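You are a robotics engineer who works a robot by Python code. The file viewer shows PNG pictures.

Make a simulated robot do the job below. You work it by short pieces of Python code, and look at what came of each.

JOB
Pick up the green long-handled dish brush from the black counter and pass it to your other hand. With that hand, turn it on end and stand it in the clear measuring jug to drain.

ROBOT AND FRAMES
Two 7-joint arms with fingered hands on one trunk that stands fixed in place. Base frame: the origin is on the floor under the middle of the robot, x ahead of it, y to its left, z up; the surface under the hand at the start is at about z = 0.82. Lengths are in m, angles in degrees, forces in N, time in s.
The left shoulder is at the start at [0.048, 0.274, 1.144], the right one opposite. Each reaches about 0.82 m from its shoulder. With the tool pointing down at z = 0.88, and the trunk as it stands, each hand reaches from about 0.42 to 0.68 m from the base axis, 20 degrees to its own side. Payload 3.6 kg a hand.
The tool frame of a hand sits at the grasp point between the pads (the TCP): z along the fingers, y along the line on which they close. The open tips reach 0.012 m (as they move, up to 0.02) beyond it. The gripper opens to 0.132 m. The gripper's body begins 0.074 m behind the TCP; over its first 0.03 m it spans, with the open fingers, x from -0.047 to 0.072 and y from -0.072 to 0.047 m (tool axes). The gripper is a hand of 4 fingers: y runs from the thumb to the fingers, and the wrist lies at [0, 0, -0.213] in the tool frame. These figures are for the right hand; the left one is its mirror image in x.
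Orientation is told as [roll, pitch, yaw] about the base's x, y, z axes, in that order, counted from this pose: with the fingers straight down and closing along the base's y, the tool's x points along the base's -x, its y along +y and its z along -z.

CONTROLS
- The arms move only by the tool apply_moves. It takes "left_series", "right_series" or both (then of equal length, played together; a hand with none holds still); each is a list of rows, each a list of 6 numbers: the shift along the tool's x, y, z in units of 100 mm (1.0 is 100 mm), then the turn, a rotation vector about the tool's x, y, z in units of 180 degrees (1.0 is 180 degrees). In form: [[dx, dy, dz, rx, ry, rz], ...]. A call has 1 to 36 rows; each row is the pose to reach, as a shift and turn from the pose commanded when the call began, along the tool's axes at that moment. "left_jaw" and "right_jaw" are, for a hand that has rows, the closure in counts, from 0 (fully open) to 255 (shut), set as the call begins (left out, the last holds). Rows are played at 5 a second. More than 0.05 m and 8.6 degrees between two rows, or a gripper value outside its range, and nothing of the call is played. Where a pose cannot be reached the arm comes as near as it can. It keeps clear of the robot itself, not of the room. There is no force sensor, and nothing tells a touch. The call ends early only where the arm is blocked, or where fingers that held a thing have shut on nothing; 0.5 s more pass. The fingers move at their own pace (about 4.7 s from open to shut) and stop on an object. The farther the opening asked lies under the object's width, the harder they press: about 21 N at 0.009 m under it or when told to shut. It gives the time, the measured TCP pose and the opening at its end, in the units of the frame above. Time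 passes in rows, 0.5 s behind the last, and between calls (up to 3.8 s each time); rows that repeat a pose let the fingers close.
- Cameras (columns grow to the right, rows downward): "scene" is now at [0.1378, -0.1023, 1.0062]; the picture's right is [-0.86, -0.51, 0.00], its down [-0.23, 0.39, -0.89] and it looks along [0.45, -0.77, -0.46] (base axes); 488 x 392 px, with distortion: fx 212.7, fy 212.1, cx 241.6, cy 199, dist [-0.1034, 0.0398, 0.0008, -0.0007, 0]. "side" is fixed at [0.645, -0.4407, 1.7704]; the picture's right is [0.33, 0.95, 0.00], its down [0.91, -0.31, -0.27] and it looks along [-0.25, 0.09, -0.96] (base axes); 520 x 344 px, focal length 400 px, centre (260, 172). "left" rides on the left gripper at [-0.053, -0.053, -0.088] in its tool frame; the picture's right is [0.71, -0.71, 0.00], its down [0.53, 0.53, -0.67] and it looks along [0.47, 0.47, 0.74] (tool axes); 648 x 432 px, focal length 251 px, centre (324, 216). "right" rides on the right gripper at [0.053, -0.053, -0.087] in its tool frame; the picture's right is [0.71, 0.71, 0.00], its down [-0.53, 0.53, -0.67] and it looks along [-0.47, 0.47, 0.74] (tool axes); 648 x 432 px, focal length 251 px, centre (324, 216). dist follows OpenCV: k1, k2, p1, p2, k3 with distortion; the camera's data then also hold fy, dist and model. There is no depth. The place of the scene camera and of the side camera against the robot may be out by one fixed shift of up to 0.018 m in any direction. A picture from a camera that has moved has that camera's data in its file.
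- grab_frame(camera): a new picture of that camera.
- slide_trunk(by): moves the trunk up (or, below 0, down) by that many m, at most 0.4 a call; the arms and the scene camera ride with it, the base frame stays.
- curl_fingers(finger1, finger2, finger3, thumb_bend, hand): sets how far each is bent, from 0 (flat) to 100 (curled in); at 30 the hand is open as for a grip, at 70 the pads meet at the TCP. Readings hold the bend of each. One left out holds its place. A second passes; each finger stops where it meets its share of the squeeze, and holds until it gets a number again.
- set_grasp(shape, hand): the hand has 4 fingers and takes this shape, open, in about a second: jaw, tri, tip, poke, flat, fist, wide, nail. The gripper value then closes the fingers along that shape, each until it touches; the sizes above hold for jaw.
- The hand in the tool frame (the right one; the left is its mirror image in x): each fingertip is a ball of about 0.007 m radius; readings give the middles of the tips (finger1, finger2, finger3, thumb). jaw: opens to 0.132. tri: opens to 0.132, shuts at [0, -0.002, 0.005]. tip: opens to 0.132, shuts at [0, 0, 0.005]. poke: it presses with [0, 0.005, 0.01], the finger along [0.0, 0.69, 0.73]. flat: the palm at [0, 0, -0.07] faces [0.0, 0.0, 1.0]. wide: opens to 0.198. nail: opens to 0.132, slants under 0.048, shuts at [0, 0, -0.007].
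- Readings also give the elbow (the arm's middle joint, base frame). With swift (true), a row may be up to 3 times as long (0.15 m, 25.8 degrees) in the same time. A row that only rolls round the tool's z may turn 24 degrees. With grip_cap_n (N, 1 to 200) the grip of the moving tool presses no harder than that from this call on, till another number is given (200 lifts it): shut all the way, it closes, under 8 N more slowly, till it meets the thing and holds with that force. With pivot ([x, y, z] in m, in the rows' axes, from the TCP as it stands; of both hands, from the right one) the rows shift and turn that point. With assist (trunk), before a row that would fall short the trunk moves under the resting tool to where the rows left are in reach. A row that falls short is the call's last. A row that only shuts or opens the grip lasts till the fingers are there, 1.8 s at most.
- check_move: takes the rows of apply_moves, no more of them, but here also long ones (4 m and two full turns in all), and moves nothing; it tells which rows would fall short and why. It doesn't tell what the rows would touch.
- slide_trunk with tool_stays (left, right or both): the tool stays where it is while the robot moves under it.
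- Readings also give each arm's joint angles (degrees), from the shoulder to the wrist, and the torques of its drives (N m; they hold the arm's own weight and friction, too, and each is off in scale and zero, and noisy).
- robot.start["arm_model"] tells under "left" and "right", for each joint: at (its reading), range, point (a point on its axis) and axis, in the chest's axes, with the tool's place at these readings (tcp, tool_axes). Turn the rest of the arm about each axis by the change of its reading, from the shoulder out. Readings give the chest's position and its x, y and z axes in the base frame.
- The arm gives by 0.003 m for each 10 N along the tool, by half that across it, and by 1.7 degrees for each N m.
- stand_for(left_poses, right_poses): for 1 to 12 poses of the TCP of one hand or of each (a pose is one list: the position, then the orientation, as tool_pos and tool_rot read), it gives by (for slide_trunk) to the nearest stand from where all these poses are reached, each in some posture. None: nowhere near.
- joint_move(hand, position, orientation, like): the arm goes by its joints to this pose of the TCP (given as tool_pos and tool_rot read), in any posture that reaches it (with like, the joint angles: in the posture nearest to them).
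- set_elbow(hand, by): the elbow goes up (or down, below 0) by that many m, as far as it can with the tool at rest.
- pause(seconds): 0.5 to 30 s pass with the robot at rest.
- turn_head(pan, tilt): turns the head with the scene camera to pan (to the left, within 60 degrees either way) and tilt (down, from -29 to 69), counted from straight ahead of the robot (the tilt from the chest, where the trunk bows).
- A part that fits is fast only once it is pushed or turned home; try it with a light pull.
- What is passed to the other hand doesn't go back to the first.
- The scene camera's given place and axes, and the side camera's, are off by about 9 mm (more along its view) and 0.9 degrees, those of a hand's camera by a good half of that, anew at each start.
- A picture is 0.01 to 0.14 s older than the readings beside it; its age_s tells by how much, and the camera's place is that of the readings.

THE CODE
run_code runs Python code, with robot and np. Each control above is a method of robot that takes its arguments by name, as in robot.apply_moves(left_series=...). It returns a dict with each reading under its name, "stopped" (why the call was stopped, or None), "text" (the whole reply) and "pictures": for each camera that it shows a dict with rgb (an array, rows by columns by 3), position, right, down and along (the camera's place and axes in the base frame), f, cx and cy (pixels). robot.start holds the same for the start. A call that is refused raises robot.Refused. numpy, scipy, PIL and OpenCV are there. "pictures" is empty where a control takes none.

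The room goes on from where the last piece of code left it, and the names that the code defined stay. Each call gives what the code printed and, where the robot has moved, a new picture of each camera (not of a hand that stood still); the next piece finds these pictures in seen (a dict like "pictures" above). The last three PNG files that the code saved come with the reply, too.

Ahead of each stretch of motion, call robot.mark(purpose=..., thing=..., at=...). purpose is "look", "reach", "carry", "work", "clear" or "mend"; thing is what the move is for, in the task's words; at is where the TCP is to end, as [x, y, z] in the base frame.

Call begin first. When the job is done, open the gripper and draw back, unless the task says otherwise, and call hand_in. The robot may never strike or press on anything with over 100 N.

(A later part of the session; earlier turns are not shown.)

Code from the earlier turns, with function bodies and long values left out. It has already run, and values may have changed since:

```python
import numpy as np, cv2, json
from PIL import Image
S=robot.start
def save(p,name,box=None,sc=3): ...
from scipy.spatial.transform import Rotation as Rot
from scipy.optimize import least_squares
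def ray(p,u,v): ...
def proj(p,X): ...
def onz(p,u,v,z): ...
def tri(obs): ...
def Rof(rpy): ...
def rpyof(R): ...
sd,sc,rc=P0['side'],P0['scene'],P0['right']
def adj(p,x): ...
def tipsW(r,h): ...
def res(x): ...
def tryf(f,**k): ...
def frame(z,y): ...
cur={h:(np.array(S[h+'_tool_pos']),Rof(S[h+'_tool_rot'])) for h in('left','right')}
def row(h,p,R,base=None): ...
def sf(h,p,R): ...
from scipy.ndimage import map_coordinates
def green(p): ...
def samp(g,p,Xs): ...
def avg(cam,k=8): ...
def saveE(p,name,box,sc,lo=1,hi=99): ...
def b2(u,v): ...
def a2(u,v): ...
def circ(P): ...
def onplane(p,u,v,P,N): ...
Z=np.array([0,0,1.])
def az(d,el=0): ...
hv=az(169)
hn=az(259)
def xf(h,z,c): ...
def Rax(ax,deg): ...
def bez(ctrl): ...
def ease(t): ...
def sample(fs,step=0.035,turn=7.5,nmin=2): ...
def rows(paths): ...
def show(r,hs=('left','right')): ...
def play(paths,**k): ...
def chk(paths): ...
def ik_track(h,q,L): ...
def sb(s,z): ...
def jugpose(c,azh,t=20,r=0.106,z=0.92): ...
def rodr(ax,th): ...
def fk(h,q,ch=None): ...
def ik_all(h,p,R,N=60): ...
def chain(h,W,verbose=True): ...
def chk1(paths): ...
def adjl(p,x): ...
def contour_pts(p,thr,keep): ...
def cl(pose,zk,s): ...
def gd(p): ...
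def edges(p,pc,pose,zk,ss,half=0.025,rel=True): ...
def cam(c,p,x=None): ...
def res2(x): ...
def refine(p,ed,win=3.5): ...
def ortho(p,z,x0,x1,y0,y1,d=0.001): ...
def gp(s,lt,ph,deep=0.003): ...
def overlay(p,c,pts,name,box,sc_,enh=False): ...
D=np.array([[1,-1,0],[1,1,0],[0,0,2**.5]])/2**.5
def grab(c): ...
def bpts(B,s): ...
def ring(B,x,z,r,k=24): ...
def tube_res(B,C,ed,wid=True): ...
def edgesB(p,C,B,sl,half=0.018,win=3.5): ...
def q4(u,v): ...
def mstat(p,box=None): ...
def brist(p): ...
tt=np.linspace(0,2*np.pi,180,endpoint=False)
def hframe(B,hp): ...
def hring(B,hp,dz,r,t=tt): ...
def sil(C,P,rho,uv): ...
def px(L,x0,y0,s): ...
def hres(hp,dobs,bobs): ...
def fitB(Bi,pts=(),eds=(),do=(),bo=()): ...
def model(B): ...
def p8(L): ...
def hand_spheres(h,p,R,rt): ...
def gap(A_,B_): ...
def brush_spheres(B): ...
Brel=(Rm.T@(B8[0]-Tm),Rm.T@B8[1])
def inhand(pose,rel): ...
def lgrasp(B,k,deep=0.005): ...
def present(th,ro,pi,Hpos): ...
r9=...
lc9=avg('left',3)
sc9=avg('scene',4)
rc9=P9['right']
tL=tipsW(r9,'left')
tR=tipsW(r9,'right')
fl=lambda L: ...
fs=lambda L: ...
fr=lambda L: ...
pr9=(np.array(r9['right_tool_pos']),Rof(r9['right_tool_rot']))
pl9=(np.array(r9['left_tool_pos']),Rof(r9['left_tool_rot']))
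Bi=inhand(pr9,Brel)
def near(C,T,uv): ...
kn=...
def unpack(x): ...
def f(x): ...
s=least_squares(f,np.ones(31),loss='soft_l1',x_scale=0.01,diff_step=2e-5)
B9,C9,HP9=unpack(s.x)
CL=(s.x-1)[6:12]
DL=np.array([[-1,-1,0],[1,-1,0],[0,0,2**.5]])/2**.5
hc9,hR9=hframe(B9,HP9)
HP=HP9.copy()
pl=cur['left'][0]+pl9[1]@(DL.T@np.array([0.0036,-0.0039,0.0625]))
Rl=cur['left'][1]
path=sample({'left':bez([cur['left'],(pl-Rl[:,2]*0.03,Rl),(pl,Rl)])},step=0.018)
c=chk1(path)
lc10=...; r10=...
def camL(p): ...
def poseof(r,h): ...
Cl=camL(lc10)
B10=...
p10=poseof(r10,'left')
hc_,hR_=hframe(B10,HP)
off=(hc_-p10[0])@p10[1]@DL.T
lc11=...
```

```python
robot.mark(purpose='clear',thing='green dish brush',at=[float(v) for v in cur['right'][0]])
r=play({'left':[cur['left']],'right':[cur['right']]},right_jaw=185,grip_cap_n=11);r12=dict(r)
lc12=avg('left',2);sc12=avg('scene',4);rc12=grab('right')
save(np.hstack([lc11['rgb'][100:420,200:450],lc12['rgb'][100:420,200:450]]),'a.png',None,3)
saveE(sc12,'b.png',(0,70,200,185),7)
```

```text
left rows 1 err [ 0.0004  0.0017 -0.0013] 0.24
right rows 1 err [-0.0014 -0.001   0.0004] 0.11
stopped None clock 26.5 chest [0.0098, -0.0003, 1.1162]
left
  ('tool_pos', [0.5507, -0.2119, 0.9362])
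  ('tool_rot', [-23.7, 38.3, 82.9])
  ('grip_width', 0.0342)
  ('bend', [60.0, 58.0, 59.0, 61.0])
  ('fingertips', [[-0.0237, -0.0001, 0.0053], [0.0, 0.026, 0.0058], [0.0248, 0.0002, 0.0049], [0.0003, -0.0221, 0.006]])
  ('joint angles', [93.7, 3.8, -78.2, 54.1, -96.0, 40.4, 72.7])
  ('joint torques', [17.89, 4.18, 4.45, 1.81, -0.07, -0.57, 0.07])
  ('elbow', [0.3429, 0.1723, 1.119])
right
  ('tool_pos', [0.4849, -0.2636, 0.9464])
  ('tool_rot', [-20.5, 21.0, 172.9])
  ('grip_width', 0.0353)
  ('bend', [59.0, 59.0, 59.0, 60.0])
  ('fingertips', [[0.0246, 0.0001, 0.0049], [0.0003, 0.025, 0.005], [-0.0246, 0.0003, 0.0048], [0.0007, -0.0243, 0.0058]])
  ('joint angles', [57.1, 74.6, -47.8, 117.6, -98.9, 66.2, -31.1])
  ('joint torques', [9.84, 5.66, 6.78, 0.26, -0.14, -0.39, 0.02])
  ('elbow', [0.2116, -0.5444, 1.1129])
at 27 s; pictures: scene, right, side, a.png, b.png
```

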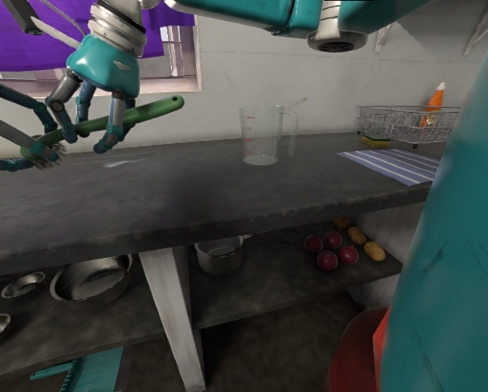

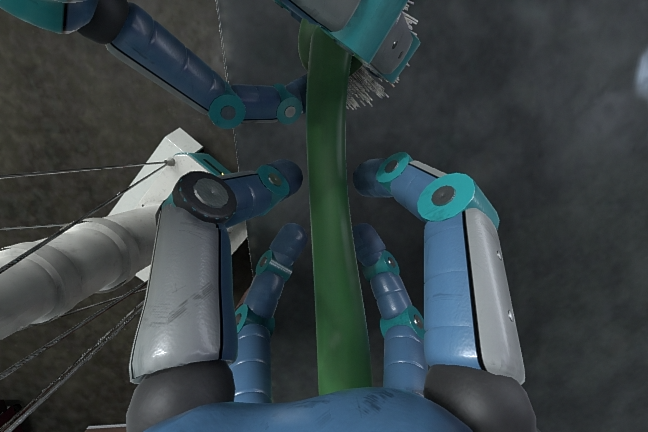

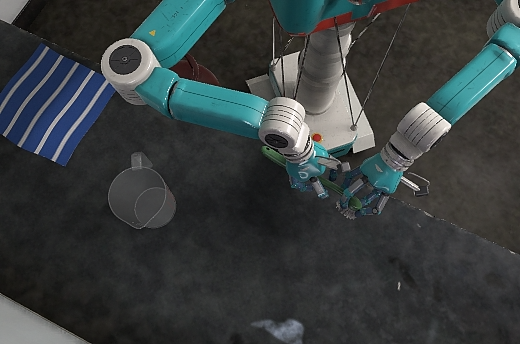

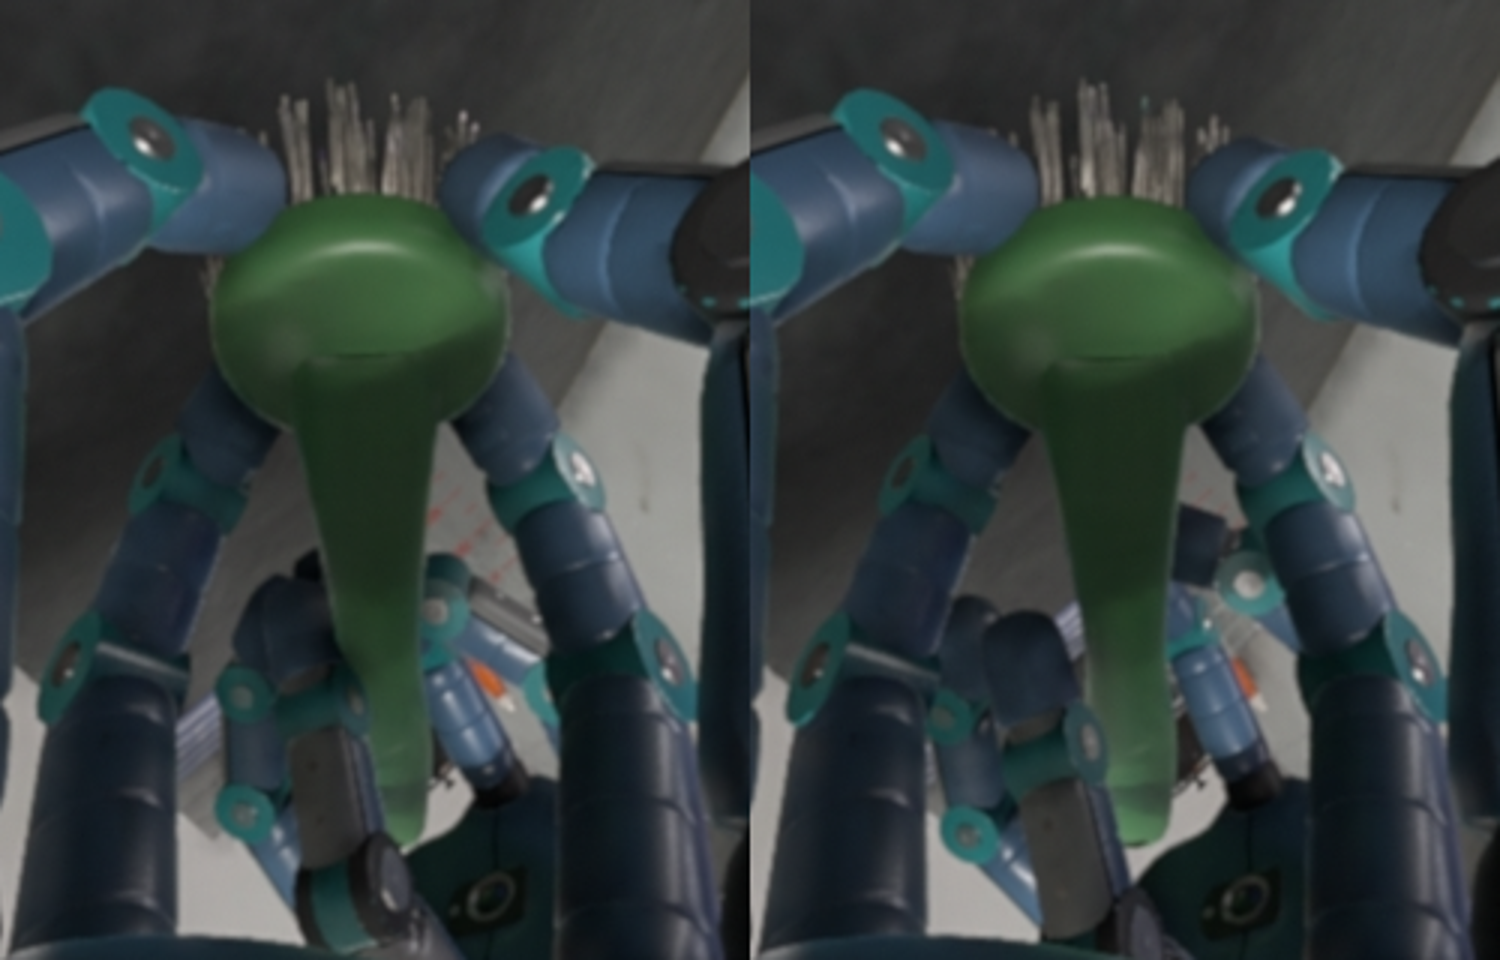

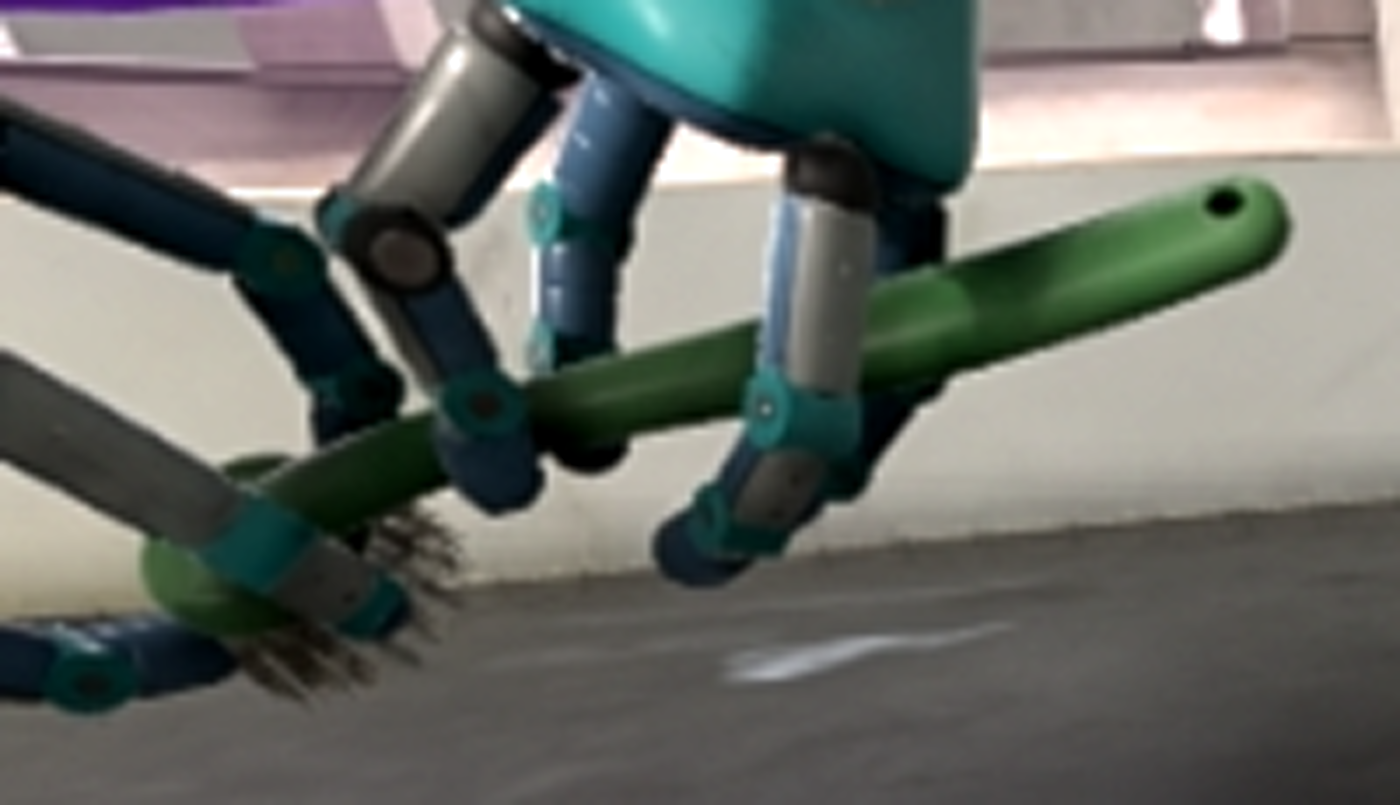

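```python
HOLD={}
def autofitL(p,Bg,r):
    C=camL(p);B=Bg
    for it in range(2):
        ed=edgesB(p,C,B,np.arange(0.02,0.17,0.02),half=0.02,win=3)
        c=proj(C,hframe(B,HP)[0])[0];g=green(p);pts=[]
        for t in np.radians(np.arange(150,391,15)):
            u=np.array([np.cos(t),np.sin(t)]);ts=np.arange(10,70,.2);v=map_coordinates(g,(c+ts[:,None]*u).T[::-1],order=1)>0.17
            pts.append(c+ts[np.argmin(v)]*u*0.985)
        B=fitB(B,[],[(C,ed,True)],[(C,pts)])
    return B
p12=poseof(r12,'left');pr12=poseof(r12,'right')
Cl=camL(lc12);f12=lambda L:px([(u-750,v) for u,v in L],200,100,3)
B12=fitB(B10,[(C9['s'],(0,0,.008),px([(1222,202)],0,70,7)[0],.8)],[(Cl,list(zip(f12([(1040,500),(1066,600)]),f12([(1178,500),(1170,600)]))),True)],
 [(Cl,f12([(962,320),(985,255),(1040,208),(1110,195),(1180,210),(1240,262),(1258,325),(1235,395),(1000,412)]))])
BrelL=(p12[1].T@(B12[0]-p12[0]),p12[1].T@B12[1]);hc_,hR_=hframe(B12,HP)
print('head',(hc_-p12[0])@p12[1]@DL.T,'end',BrelL[0]@DL.T,'in right',(bpts(B12,[0.06,0.1,0.14])-pr12[0])@pr12[1]@D.T)
Cs=cam('side',sd);Cc=cam('scene',sc)
rim=[onz(Cs,*b2(*q),0.9645) for q in [(93,560),(130,410),(250,290),(410,242),(570,275),(690,380),(724,530),(140,740)]];J0=circ(rim)[0];print(circ(rim))
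for q in [(620,200),(700,208),(755,245),(778,310),(775,420),(760,550),(745,680),(735,750)]:
    p=onplane(Cc,*a2(*q),np.r_[J0,0],hn);print(q,'r %.4f z %.4f'%((p[:2]-J0)@hv[:2],p[2]))
def jp(cc,azh,k,t=12,r=0.093,z=0.922):
    zt=az(azh+180,-t);return np.r_[cc[:2],z]+az(azh)*r-zt*0.005, Rax(zt,k)@xf('right',zt,Z)
def jug_spheres(c,azh,dz=0):
    S_=[np.r_[np.r_[c,z+dz]+az(t)*(r+(0.012 if z>0.96 and abs((t-azh)%360-180)<12 else 0)),0.005] for z,r in zip(np.linspace(0.825,0.962,9),np.linspace(.046,.056,9)) for t in range(0,360,15)]
    S_+=[np.r_[np.r_[c,z+dz]+az(azh)*r,0.01] for r,z in[(.065,.954),(.08,.952),(.09,.94),(.094,.925),(.094,.91),(.094,.895),(.093,.88),(.093,.865),(.092,.852)]]
    return np.array(S_)
c0=cur['right'];out=(c0[0]+c0[1]@(D.T@np.array([0.0,0.003,-0.085])),c0[1])
print('exit gaps',[(round(gap(hand_spheres('right',*bez([c0,out])(u),0.038),brush_spheres(B12)),3),round(gap(hand_spheres('right',*bez([c0,out])(u),0.038),hand_spheres('left',*p12,0.025)),3)) for u in np.linspace(0,1,9)])
for k in(90,0,-90):
  for t in(12,):
    pj,Rj=jp(J0,169,k,t);pre=(pj-Rj[:,2]*0.04,Rj)
    for v1,v2,u1,u2 in(([0.36,-0.45,1.08],[0.2,-0.6,0.98],0.1,0.7),([0.36,-0.50,1.06],[0.22,-0.58,0.94],0.0,0.6),([0.40,-0.45,1.08],[0.22,-0.56,0.95],0.3,0.9)):
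        sl=bez([out,pre]);f=bez([out,(np.array(v1),sl(u1)[1]),(np.array(v2),sl(u2)[1]),pre])
        W=[f(u) for u in np.linspace(0,1,15)]
        print(k,v1,'gap %.3f'%min(gap(hand_spheres('right',*w,0.038),jug_spheres(J0,169)) for w in W),chk1({'right':W+[(pj,Rj),jp(np.array([0.48,-0.30]),215,k,t),(pj,Rj),pre]})[:190])
```

```text
rms 0.96
head [-0.0027 -0.0006 -0.0012] end [-0.2162  0.0051 -0.0016] in right [[-0.0458  0.0059 -0.0569]
 [-0.0148  0.0034 -0.0309]
 [ 0.0167  0.0004 -0.0053]]
(array([ 0.3896, -0.6322]), np.float64(0.059303655306375436))
(620, 200) r 0.0571 z 0.9546
(700, 208) r 0.0751 z 0.9541
(755, 245) r 0.0875 z 0.9480
(778, 310) r 0.0935 z 0.9364
(775, 420) r 0.0947 z 0.9158
(760, 550) r 0.0938 z 0.8903
(745, 680) r 0.0928 z 0.8637
(735, 750) r 0.0919 z 0.8488
exit gaps [(0.004, 0.011), (0.008, 0.019), (0.01, 0.027), (0.007, 0.035), (0.005, 0.04), (0.005, 0.045), (0.007, 0.051), (0.012, 0.057), (0.018, 0.064)]
90 [0.36, -0.45, 1.08] gap 0.030 every row is in reach
90 [0.36, -0.5, 1.06] gap 0.013 every row is in reach
90 [0.4, -0.45, 1.08] gap 0.025 every row is in reach
0 [0.36, -0.45, 1.08] gap 0.030 every row is in reach
0 [0.36, -0.5, 1.06] gap 0.026 every row is in reach
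0 [0.4, -0.45, 1.08] gap 0.030 every row is in reach
-90 [0.36, -0.45, 1.08] gap 0.030 right hand would fall short: row 17, 18 (row 17: joint 7 at its end (1 is at the shoulder); short by 0.116 m and 21.0 degrees; another posture of the arm reaches the last pose; with assist t
-90 [0.36, -0.5, 1.06] gap 0.025 right hand would fall short: row 17, 18 (row 17: joint 7 at its end (1 is at the shoulder); short by 0.116 m and 21.0 degrees; another posture of the arm reaches the last pose; with assist t
-90 [0.4, -0.45, 1.08] gap 0.030 right hand would fall short: row 9, 10 (row 9: joint 1, 4 at its end (1 is at the shoulder); short by 0.026 m and 6.0 degrees; another posture of the arm reaches the last pose; with assist t
at 27 s; pictures: scene, side
```

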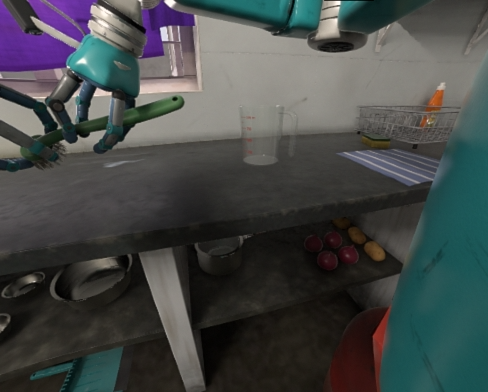

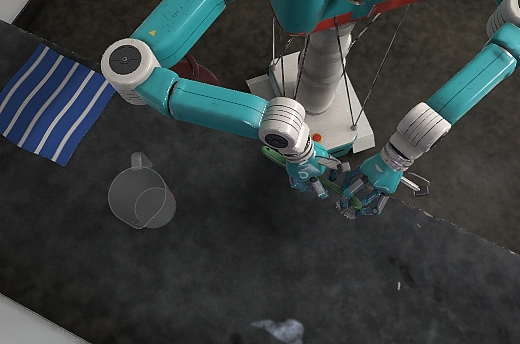

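```python
def dense(fs,n=150):
    L=[]
    for f in fs: L+=[f(u) for u in np.linspace(0,1,n)[(1 if L else 0):]]
    return L
def timed(L,step=0.035,turn=7.5,up=3,dn=3,N=None):
    d=np.r_[0,np.cumsum([((np.linalg.norm(p-q)/step)**4+(np.degrees(Rot.from_matrix(R.T@Q).magnitude())/turn)**4)**.25 for (p,R),(q,Q) in zip(L,L[1:])])]
    N=N or int(np.ceil(d[-1]+(up+dn)/2))
    t=np.linspace(0,N,N*50+1);v=np.minimum(1,np.minimum(t/up,(N-t)/dn));s=np.cumsum(v);s=s/s[-1]*d[-1]
    out=[]
    for x in s[50::50]:
        i=min(np.searchsorted(d,x,side='right')-1,len(L)-2);out.append(bez([L[i],L[i+1]])(min(1,(x-d[i])/(d[i+1]-d[i]))))
    return out
KJ=90
pj,Rj=jp(J0,169,KJ,12);prej=(pj-Rj[:,2]*0.04,Rj)
out=(c0[0]+c0[1]@(D.T@np.array([0.0,0.003,-0.075])),c0[1]);ex=(out[0]-c0[0])/0.075
sl=bez([out,prej])
fR=bez([out,(out[0]+ex*0.05,out[1]),(np.array([0.35,-0.47,1.06]),sl(0.3)[1]),(np.array([0.21,-0.6,0.965]),sl(0.8)[1]),prej])
LR=timed(dense([bez([c0,out]),fR]),step=0.032,turn=8.2,up=8,dn=3)
JC=np.array([0.48,-0.30])
def lvert(iaz,foot):
    # left pose that hangs the brush upright with the middle of its lower end at foot
    R=xf('left',az(iaz),Z);axv=R@(hframe(BrelL,HP)[0]-BrelL[0]);axv/=np.linalg.norm(axv)
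    k=np.cross(axv,Z);R=Rot.from_rotvec(k/np.linalg.norm(k)*np.arccos(axv@Z)).as_matrix()@R
    return np.array(foot)-R@BrelL[0],R
for iaz in(-85,-78,-92):
    lw=lvert(iaz,[JC[0]+0.01,JC[1]+0.03,1.012]);sll=bez([cur['left'],lw])
    fL=bez([cur['left'],(cur['left'][0]+np.array([0,0.0,0.15]),sll(0.5)[1]),lw])
    n0=9;LL=[cur['left']]*n0+timed(dense([fL]),up=4,dn=4,N=len(LR)-n0)
    path={'left':LL,'right':LR}
    print(iaz,len(LR),lw[0],chk1(path))
    print(' max',[(round(max(np.linalg.norm(p-q) for (p,R),(q,Q) in zip(L,L[1:])),3),round(max(np.degrees(Rot.from_matrix(R.T@Q).magnitude()) for (p,R),(q,Q) in zip(L,L[1:])),1)) for L in(LL,LR)])
    print(' then',chk1({'left':LL[n0:]+[lvert(iaz,[JC[0],JC[1],1.0]),lvert(iaz,[JC[0],JC[1],0.84])]}))
    if iaz==-85: keep=path
path=keep
print([round(gap(hand_spheres('right',*q,min(0.038,0.025+0.0028*(i+1))),np.r_[hand_spheres('left',*l,0.025),brush_spheres(inhand(l,BrelL))]),3) for i,(l,q) in enumerate(zip(path['left'],path['right']))])
print([round(gap(hand_spheres('right',*q,0.038),jug_spheres(J0,169)),3) for q in LR])
print([round(brush_spheres(inhand(l,BrelL))[:,2].min(),2) for l in path['left']][::3],[round((hand_spheres('right',*q,0.038)@[0,0,1,-1]).min(),3) for q in LR][::3])
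```

```text
-85 27 [ 0.4894 -0.2713  1.2283] every row is in reach
 max [(np.float64(0.023), np.float64(9.0)), (np.float64(0.028), np.float64(7.9))]
 then left hand would fall short: row 20 (row 20: the arm would meet the other arm; short by 0.098 m and 0.0 degrees; another posture of the arm reaches the last pose; with assist the robot looks for a place from which the rows are in reach)
-78 27 [ 0.4896 -0.2713  1.2283] every row is in reach
 max [(np.float64(0.023), np.float64(8.8)), (np.float64(0.028), np.float64(7.9))]
 then left hand would fall short: row 20 (row 20: the arm would meet the other arm; short by 0.103 m and 0.0 degrees; another posture of the arm reaches the last pose; with assist the robot looks for a place from which the rows are in reach)
-92 27 [ 0.4892 -0.2712  1.2283] every row is in reach
 max [(np.float64(0.023), np.float64(9.2)), (np.float64(0.028), np.float64(7.9))]
 then left hand would fall short: row 20 (row 20: the arm would meet the other arm; short by 0.091 m and 0.0 degrees; another posture of the arm reaches the last pose; with assist the robot looks for a place from which the rows are in reach)
[0.003, 0.005, 0.007, 0.006, 0.004, 0.009, 0.018, 0.022, 0.02, 0.017, 0.025, 0.041, 0.064, 0.091, 0.119, 0.148, 0.176, 0.204, 0.232, 0.259, 0.285, 0.309, 0.331, 0.348, 0.358, 0.361, 0.362]
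[0.237, 0.238, 0.235, 0.231, 0.226, 0.222, 0.213, 0.192, 0.17, 0.151, 0.134, 0.12, 0.11, 0.102, 0.087, 0.072, 0.061, 0.05, 0.038, 0.03, 0.024, 0.026, 0.031, 0.036, 0.035, 0.032, 0.03]
[np.float64(0.91), np.float64(0.91), np.float64(0.91), np.float64(0.91), np.float64(0.95), np.float64(0.97), np.float64(0.96), np.float64(0.97), np.float64(1.0)] [np.float64(0.922), np.float64(0.947), np.float64(0.999), np.float64(1.006), np.float64(0.992), np.float64(0.97), np.float64(0.943), np.float64(0.917), np.float64(0.895)]
at 27 s; pictures: scene, side
```

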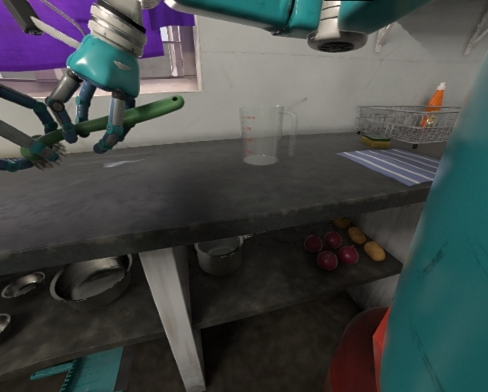

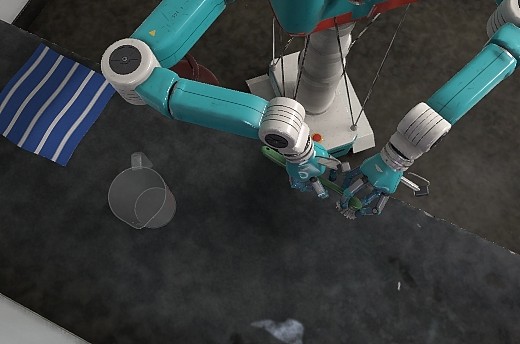

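```python
LR=timed(dense([bez([c0,out]),fR]),step=0.032,turn=8.2,up=8,dn=4,N=30)
JC=np.array([0.485,-0.295]);IAZ=-85
lw=lvert(IAZ,[JC[0],JC[1]+0.005,1.012]);sll=bez([cur['left'],lw])
fL=bez([cur['left'],(cur['left'][0]+np.array([0,0.0,0.15]),sll(0.5)[1]),lw])
n0=10;LL=[cur['left']]*n0+timed(dense([fL]),up=4,dn=4,N=len(LR)-n0)
path={'left':LL,'right':LR};c=chk1(path);print(c)
print([(round(max(np.linalg.norm(p-q) for (p,R),(q,Q) in zip(L,L[1:])),3),round(max(np.degrees(Rot.from_matrix(R.T@Q).magnitude()) for (p,R),(q,Q) in zip(L,L[1:])),1)) for L in(LL,LR)])
g=[gap(hand_spheres('right',*q,min(0.04,0.025+0.0028*(i+1))),np.r_[hand_spheres('left',*l,0.025),brush_spheres(inhand(l,BrelL))]) for i,(l,q) in enumerate(zip(LL,LR))];print(np.round(g,3))
if c.startswith('every') and min(g)>0.002:
    robot.mark(purpose='carry',thing='green dish brush, turned on end (the free hand goes to the measuring jug)',at=[float(v) for v in lw[0]])
    r=play(path,right_jaw=128);r13=dict(r)
```

```text
every row is in reach
[(np.float64(0.021), np.float64(7.9)), (np.float64(0.026), np.float64(7.1))]
[0.003 0.005 0.007 0.007 0.005 0.007 0.016 0.021 0.021 0.018 0.02  0.028
 0.041 0.06  0.083 0.107 0.131 0.155 0.18  0.203 0.226 0.249 0.27  0.29
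 0.309 0.324 0.335 0.34  0.342 0.342]
left rows 30 err [ 0.0001 -0.     -0.0017] 0.29
right rows 30 err [-0.     -0.0018 -0.0002] 0.28
stopped None clock 33.0 chest [0.0096, -0.0002, 1.1167]
left
  ('tool_pos', [0.4845, -0.2913, 1.2266])
  ('tool_rot', [-90.2, -46.7, 4.9])
  ('grip_width', 0.0346)
  ('bend', [60.0, 59.0, 60.0, 61.0])
  ('fingertips', [[-0.0241, 0.0006, 0.0039], [0.0, 0.026, 0.0058], [0.0248, -0.0002, 0.0056], [0.0003, -0.0221, 0.006]])
  ('joint angles', [114.8, 11.3, -87.8, 57.9, -140.4, -18.4, 29.0])
  ('joint torques', [16.69, 6.83, 5.23, -0.49, 0.26, -0.16, 0.06])
  ('elbow', [0.3305, 0.1779, 1.2383])
right
  ('tool_pos', [0.2551, -0.6079, 0.9312])
  ('tool_rot', [-73.3, -43.6, 67.5])
  ('grip_width', 0.0654)
  ('bend', [50.0, 50.0, 50.0, 51.0])
  ('fingertips', [[0.0399, 0.0002, 0.0046], [0.0003, 0.0394, 0.0054], [-0.0398, 0.0004, 0.0052], [-0.0004, -0.0407, 0.0068]])
  ('joint angles', [69.2, 133.5, -139.3, 125.6, 92.3, 53.5, -143.0])
  ('joint torques', [-1.51, 3.63, 3.85, 0.33, -0.08, 0.49, -0.01])
  ('elbow', [-0.0702, -0.5514, 1.2406])
at 33 s; pictures: scene, right, left, side
```

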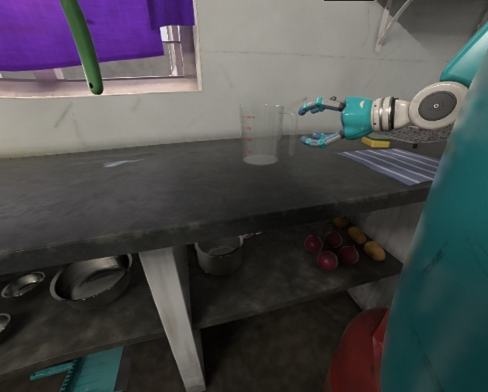

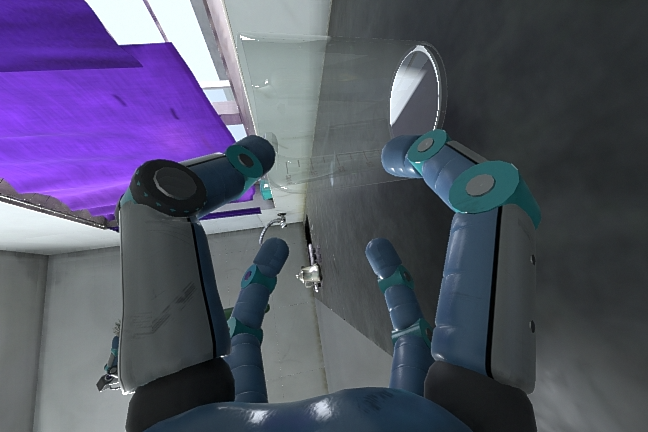

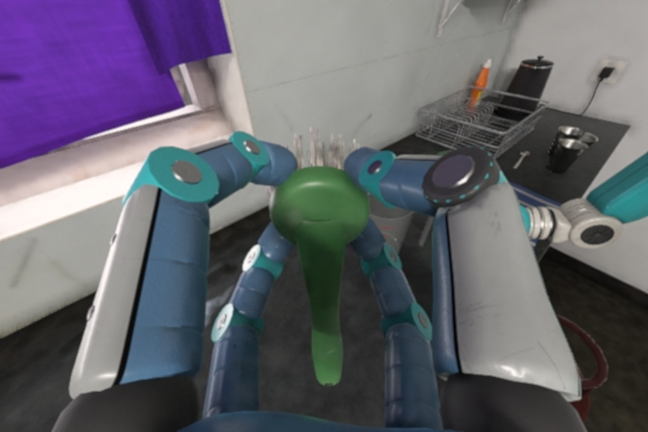

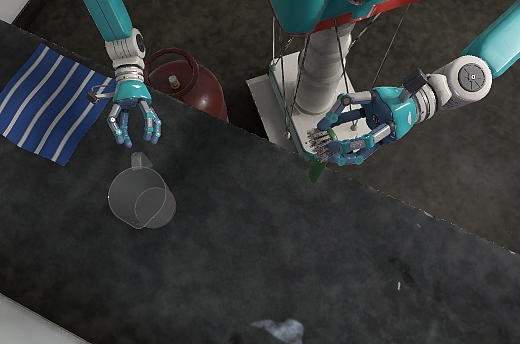

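```python
lc13=dict(seen['left']);rc13=avg('right',6);sc13=avg('scene',8);sd13=avg('side',4)
def saveH(p,name,box,sc_,sig=10,gain=5):
    im=p['rgb'].astype(np.float32);bg=cv2.medianBlur(p['rgb'],2*sig+1).astype(np.float32)
    o=np.clip(110+0.3*(bg-110)+gain*(im-bg),0,255)[box[1]:box[3],box[0]:box[2]]
    Image.fromarray(cv2.resize(o.astype(np.uint8),None,fx=sc_,fy=sc_,interpolation=cv2.INTER_CUBIC)).save(name)
saveH(rc13,'a.png',(225,20,455,240),5,15,4)
saveE(sc13,'b.png',(260,90,345,170),12)
saveE(sd13,'c.png',(100,105,180,190),12)
```

```text
at 33 s; pictures: a.png, b.png, c.png
```

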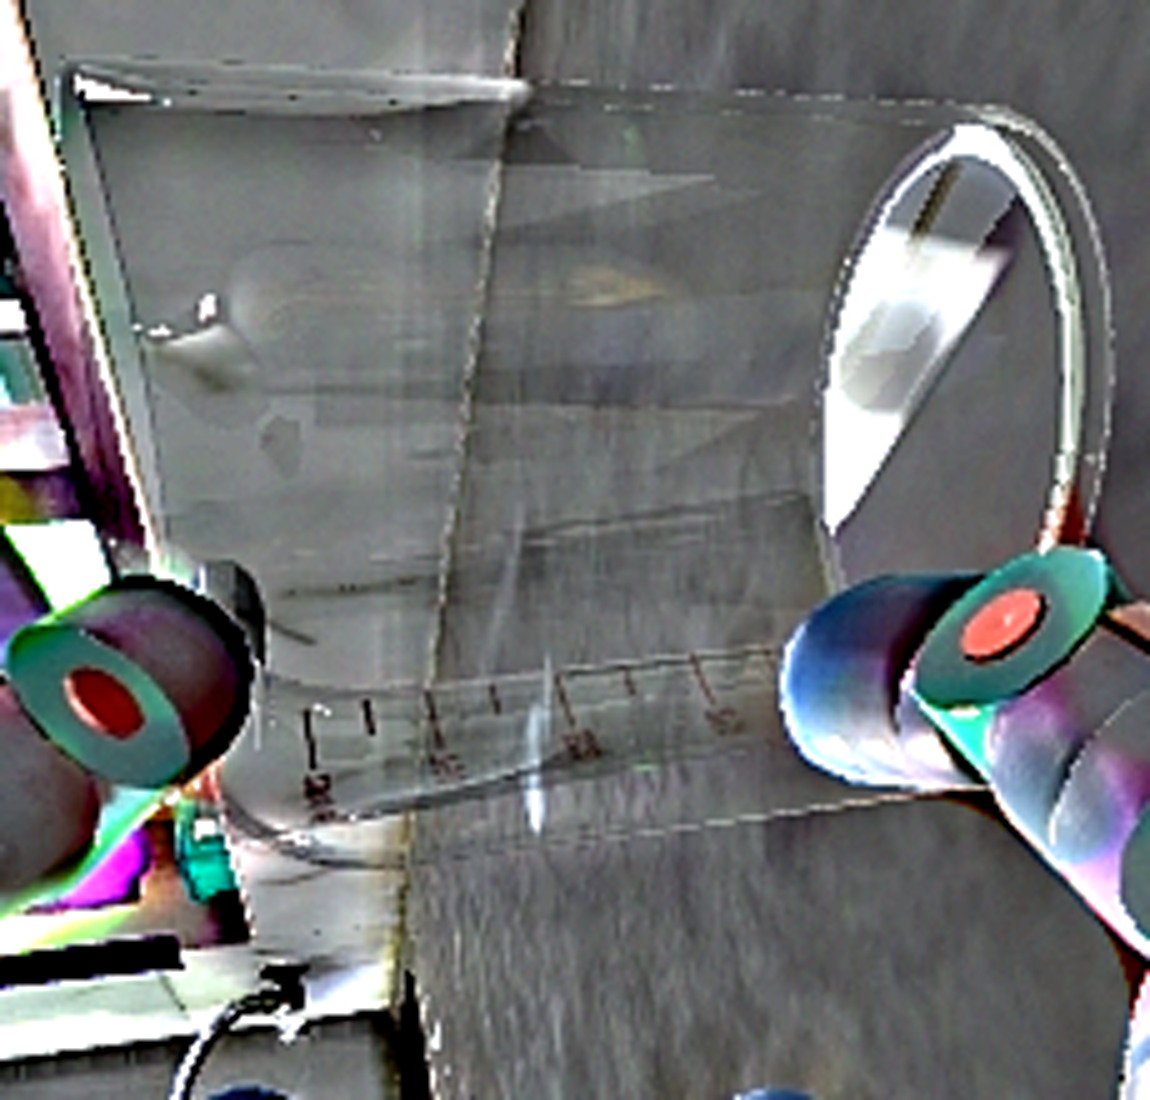

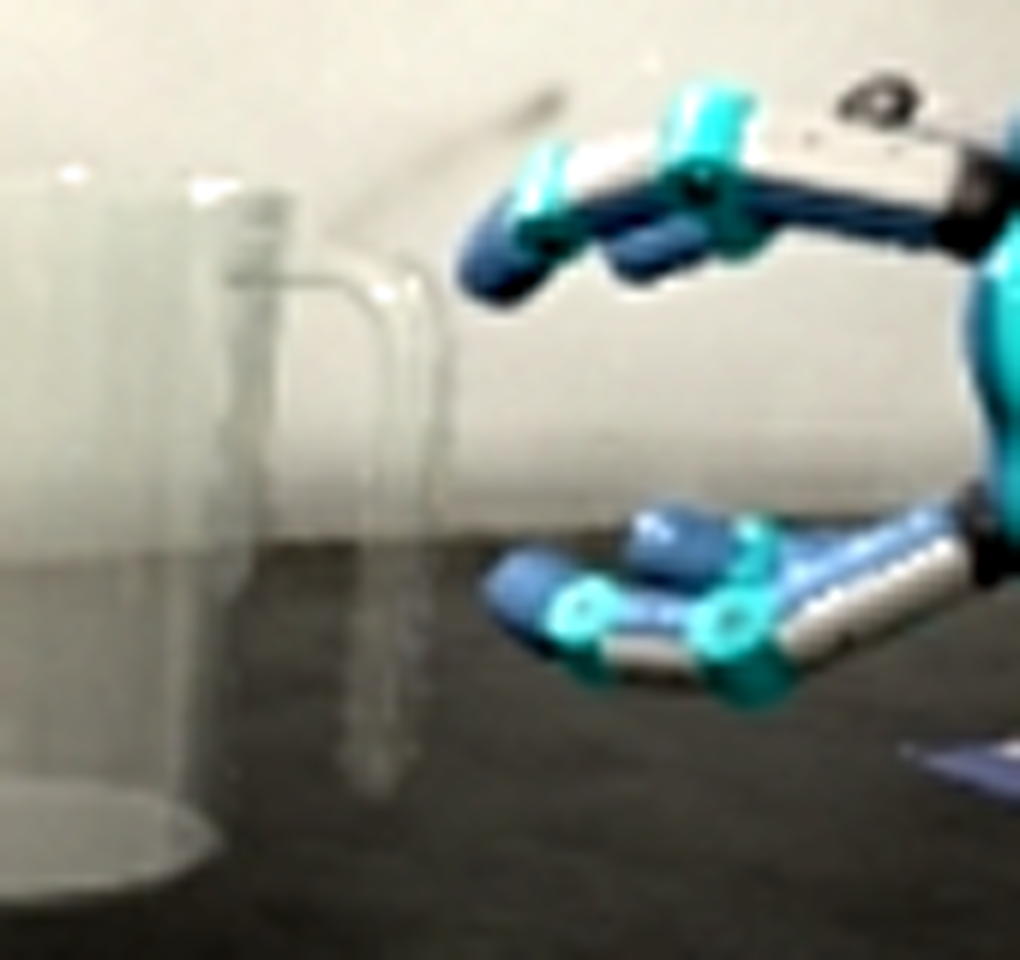

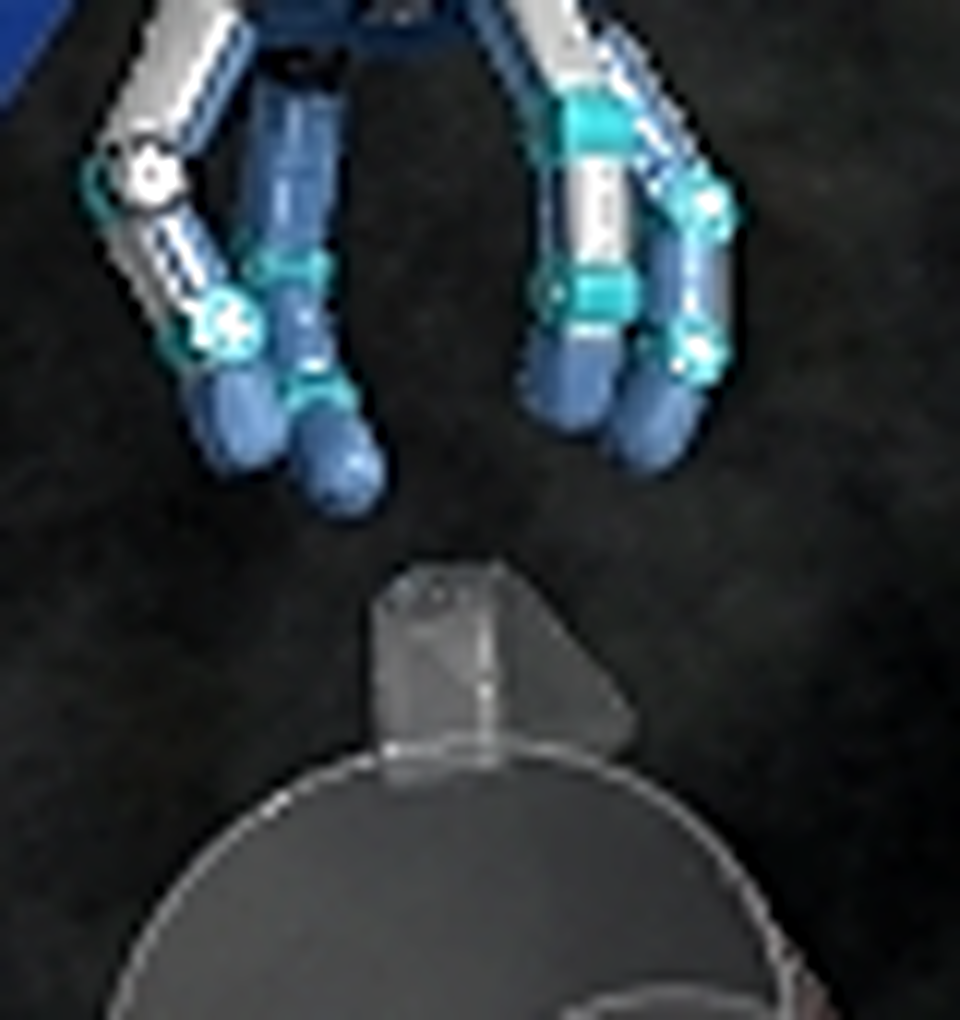

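```python
t13=tipsW(r13,'right');p13=poseof(r13,'right')
Cr=cam('right',rc13)
fa=lambda L:px(L,225,20,5);fb=lambda L:px(L,260,90,12);fc=lambda L:px(L,100,105,12)
def shifted(C,T,obs):
    P=proj(C,T);d=np.array([np.array(o)-P[np.argmin(np.linalg.norm(P-o,axis=1))] for o in obs]);print(d.round(1).tolist());C=dict(C);C['cx']+=d[:,0].mean();C['cy']+=d[:,1].mean();return C
Cc2=shifted(Cc,t13,fb([(500,268),(642,250),(520,585),(662,545)]))
Cs2=shifted(Cs,t13,fc([(245,432),(345,478),(568,392),(648,435)]))
print(proj(Cr,t13))
def xsec(x,z,pw):
    t=tt[::3];c=np.r_[J0,z]+hv*(x[0]+x[4]*(z-0.92))+hn*x[1]
    return c+np.outer(x[3]*np.sign(np.cos(t))*np.abs(np.cos(t))**(2/pw),hv)+np.outer(x[2]*np.sign(np.sin(t))*np.abs(np.sin(t))**(2/pw),hn)
obsH=[(Cr,fa([(430,690),(560,672),(690,657),(770,649),(430,860),(620,833),(720,818),(900,796)]),1.5),(Cc2,fb([(378,400),(370,480),(355,600),(342,720),(452,380),(447,450),(437,580),(425,700)]),.7),(Cs2,fc([(530,592),(570,637),(610,685)]),.5)]
lat=[(onz(Cs2,*q,0.953)[:2]-J0)@hn[:2] for q in fc([(375,680),(499,680)])];print('lat',lat)
for pw in(2,3,5):
    def f(x):
        x=x-1;P=np.r_[xsec(x,0.83,pw),xsec(x,0.96,pw)]
        return [sil(C,P,0,uv)/sg for C,L,sg in obsH for uv in L]+[(x[1]+x[2]-lat[0])/.0007,(x[1]-x[2]-lat[1])/.0007]
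    s=least_squares(f,1+np.array([.094,0,.011,.005,.03]),diff_step=2e-5,x_scale=.01);x=s.x-1
    print(pw,x,np.sqrt(np.mean(s.fun**2)).round(2),[((xsec(x,z,pw).mean(0)-p13[0])@p13[1]@D.T).round(4).tolist() for z in(0.935,0.917,0.9)])
    if pw==3: XH=x
rimP=np.array([np.r_[J0,0.9645]+az(t)*0.0593 for t in range(0,360,10)]);botP=np.array([np.r_[J0,0.823]+az(t)*0.049 for t in range(0,360,10)])
overlay(rc13,Cr,[(rimP,(255,0,0)),(botP,(255,0,0)),(xsec(XH,0.93,3)[::3],(255,255,0)),(xsec(XH,0.895,3)[::3],(255,255,0)),(t13,(0,255,0))],'a.png',(225,20,455,270),4.5,True)
```

```text
[[-1.6, -0.7], [-0.4, -0.1], [-2.5, -1.1], [-1.5, -0.8]]
[[-0.0, -0.2], [0.2, 1.1], [0.4, 0.8], [1.1, 0.5]]
[[395.4287 152.3703]
 [375.3493 245.6111]
 [272.6542 246.3769]
 [250.7647 148.4793]]
lat [np.float64(0.012007123665796154), np.float64(-0.009871845450918904)]
2 [-221.8412    0.0011    0.0109  222.7847    9.1923] 0.01 [[0.8661, -46.1657, 216.9815], [0.8667, -46.1825, 217.1471], [0.8673, -46.1984, 217.3035]]
3 [-129.838     0.0011    0.0109  130.2666    3.4831] 0.01 [[0.507, -27.0389, 127.0767], [0.5071, -27.0343, 127.1418], [0.5073, -27.03, 127.2032]]
5 [-447.9109    0.0011    0.0109  448.7076    2.979 ] 0.01 [[1.7498, -93.2272, 438.1921], [1.75, -93.2208, 438.2482], [1.7501, -93.2147, 438.3013]]
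at 33 s; pictures: a.png
```

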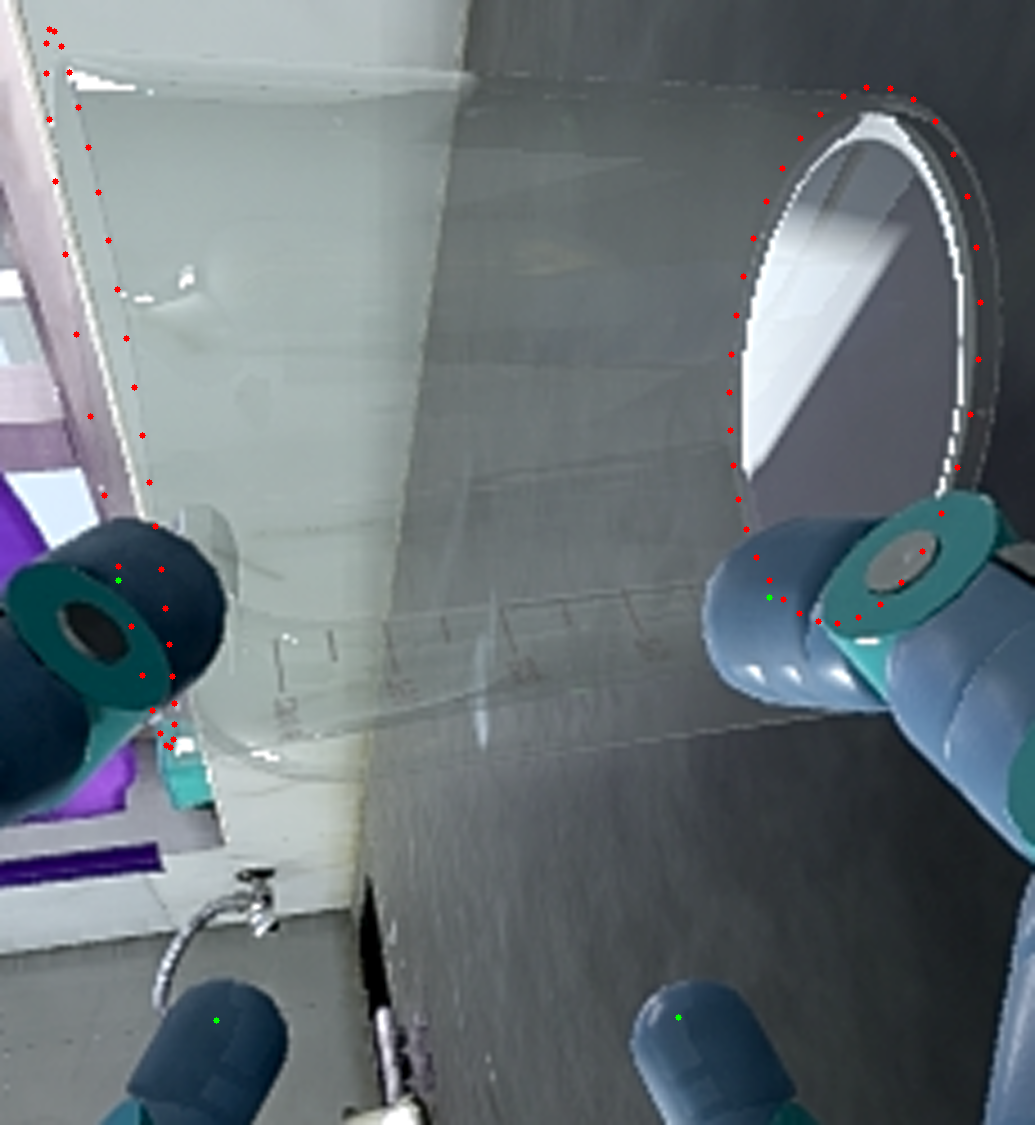

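```python
def sil(C,P,rho,uv):
    o,d=ray(C,*uv);V=P-o;rng_=np.linalg.norm(V,axis=1)
    e1=np.cross(d,[.3,.5,.8]);e1/=np.linalg.norm(e1);e2=np.cross(d,e1)
    Q=cv2.convexHull((np.c_[V@e1,V@e2]*1000).astype(np.float32))
    return (-cv2.pointPolygonTest(Q,(0.,0.),True)/1000-rho)/rng_.mean()*C['f']
Cr2=shifted(Cr,t13,[(397.4,157.7),(255.6,152.8),(275.2,249.5),(377.4,249.5)])
for CC in(Cr,Cr2):
  obsH[0]=(CC,)+obsH[0][1:]
  for pw in(2,3,5):
    def f(x):
        x=x-1;P=np.r_[xsec(x,0.83,pw),xsec(x,0.96,pw)]
        return [sil(C,P,0,uv)/sg for C,L,sg in obsH for uv in L]+[(x[1]+x[2]-lat[0])/.0007,(x[1]-x[2]-lat[1])/.0007]
    s=least_squares(f,1+np.array([.094,0,.011,.005,.03]),diff_step=2e-5,x_scale=.01);x=s.x-1
    print(pw,x,np.sqrt(np.mean(s.fun**2)).round(2),[((xsec(x,z,pw).mean(0)-p13[0])@p13[1]@D.T).round(4).tolist() for z in(0.935,0.917,0.9)])
    if pw==3: XH=x;print(s.fun.round(1))
overlay(rc13,Cr2,[(xsec(XH,0.93,3)[::3],(255,255,0)),(xsec(XH,0.895,3)[::3],(255,255,0)),(t13,(0,255,0))],'a.png',(240,110,420,220),7,True)
```

```text
[[2.0, 5.3], [4.8, 4.3], [2.5, 3.1], [2.1, 3.9]]
2 [ 0.0986 -0.0002  0.0106  0.0062  0.0296] 0.95 [[-0.0018, -0.0116, 0.0361], [-0.0019, 0.0059, 0.0403], [-0.0019, 0.0225, 0.0444]]
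3 [ 0.0986 -0.0002  0.0104  0.0047  0.0307] 0.98 [[-0.0018, -0.0116, 0.0361], [-0.0019, 0.0059, 0.0403], [-0.0019, 0.0224, 0.0444]]
[-1.2 -0.8 -0.8 -0.9  0.9  0.8  0.6  1.   0.6  0.6  0.9  0.9 -1.  -0.7
 -0.1  0.1 -1.1 -0.8 -0.9 -2.5 -1. ]
5 [ 0.0986 -0.0002  0.0103  0.0035  0.0312] 1.01 [[-0.0018, -0.0116, 0.036], [-0.0019, 0.0059, 0.0403], [-0.0019, 0.0224, 0.0444]]
2 [0.097  0.0008 0.0108 0.006  0.0267] 0.33 [[-0.0008, -0.0119, 0.0377], [-0.0008, 0.0056, 0.0419], [-0.0009, 0.0221, 0.0459]]
3 [0.097  0.0009 0.0106 0.0046 0.0273] 0.38 [[-0.0008, -0.0119, 0.0377], [-0.0008, 0.0056, 0.0419], [-0.0009, 0.0221, 0.0459]]
[-0.7 -0.2 -0.1 -0.2 -0.1 -0.4 -0.6 -0.3  0.   0.   0.3  0.4 -0.5 -0.2
  0.4  0.6  0.3  0.5  0.3 -0.7  0.1]
5 [0.097  0.0009 0.0106 0.0034 0.0281] 0.43 [[-0.0008, -0.0119, 0.0377], [-0.0008, 0.0056, 0.0419], [-0.0009, 0.0221, 0.0459]]
at 33 s; pictures: a.png
```

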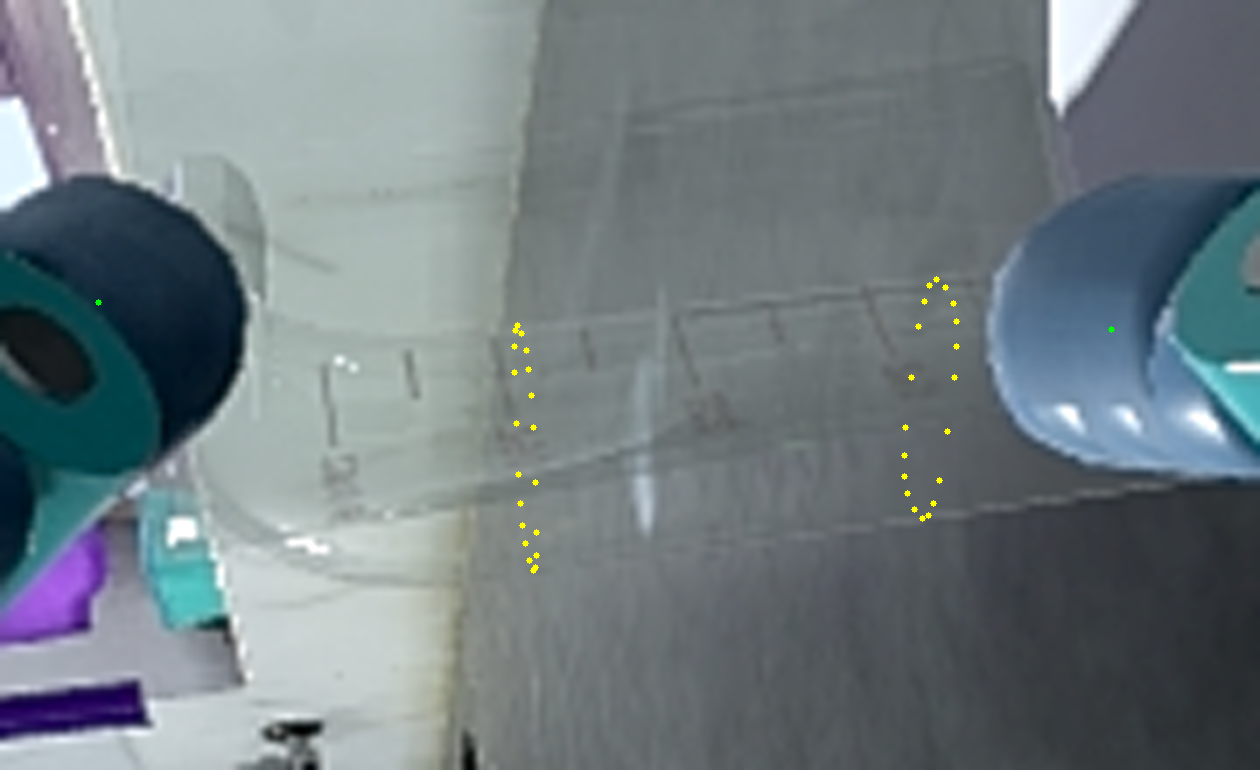

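```python
TJ=4
zt=az(349,-TJ);Rj=Rax(zt,90)@xf('right',zt,Z)
pjm=xsec(XH,0.92,3).mean(0)-zt*0.0047
pj=pjm+cur['right'][0]-p13[0]
path={'right':timed(dense([bez([cur['right'],(pj-zt*0.02,Rj),(pj,Rj)])]),step=0.014,turn=3.5,up=2,dn=2)}
def carry(c,th,dz=0,base=None):
    b=base or (pj,Rj);Q=Rax(Z,th);return np.r_[c,dz]+Q@(b[0]-np.r_[J0,0]),Q@b[1]
c=chk1(path);print(c)
for th in(25,35,45): print(th,chk1({'right':path['right']+[carry(J0+(JC-J0)*u,th*u,0.008) for u in(0,.25,.5,.75,1,.75,.5,.25,0)]}))
if c.startswith('every'):
    robot.mark(purpose='reach',thing='clear measuring jug',at=[float(v) for v in pj])
    r=play(path,right_jaw=155);r14=dict(r)
    rc14=avg('right',6);sc14=avg('scene',8);sd14=avg('side',4)
    saveH(rc14,'a.png',(230,100,430,300),6,15,3)
    saveE(sc14,'b.png',(260,90,345,170),12)
    saveE(sd14,'c.png',(100,115,180,200),12)
```

```text
every row is in reach
25 right hand would fall short: row 11, 12 (row 11: joint 3, 7 at its end (1 is at the shoulder); short by 0.079 m and 6.0 degrees; another posture of the arm reaches the last pose; with assist the robot looks for a place from which the rows are in reach)
35 every row is in reach
45 every row is in reach
right rows 6 err [-0.0006 -0.0018 -0.0008] 0.37
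stopped None clock 34.7 chest [0.0097, -0.0007, 1.1159]
right
  ('tool_pos', [0.2891, -0.6137, 0.9197])
  ('tool_rot', [-84.6, -44.8, 75.5])
  ('grip_width', 0.0517)
  ('bend', [54.0, 54.0, 54.0, 55.0])
  ('fingertips', [[0.033, -0.0001, 0.0054], [-0.0002, 0.0329, 0.0045], [-0.033, 0.0002, 0.0051], [-0.0001, -0.0316, 0.0053]])
  ('joint angles', [64.3, 117.0, -139.7, 119.4, 100.4, 73.3, -144.3])
  ('joint torques', [1.14, 5.24, 2.85, 0.22, -0.15, 0.54, -0.05])
  ('elbow', [0.0118, -0.5785, 1.2144])
at 35 s; pictures: scene, right, side, a.png, b.png, c.png
```

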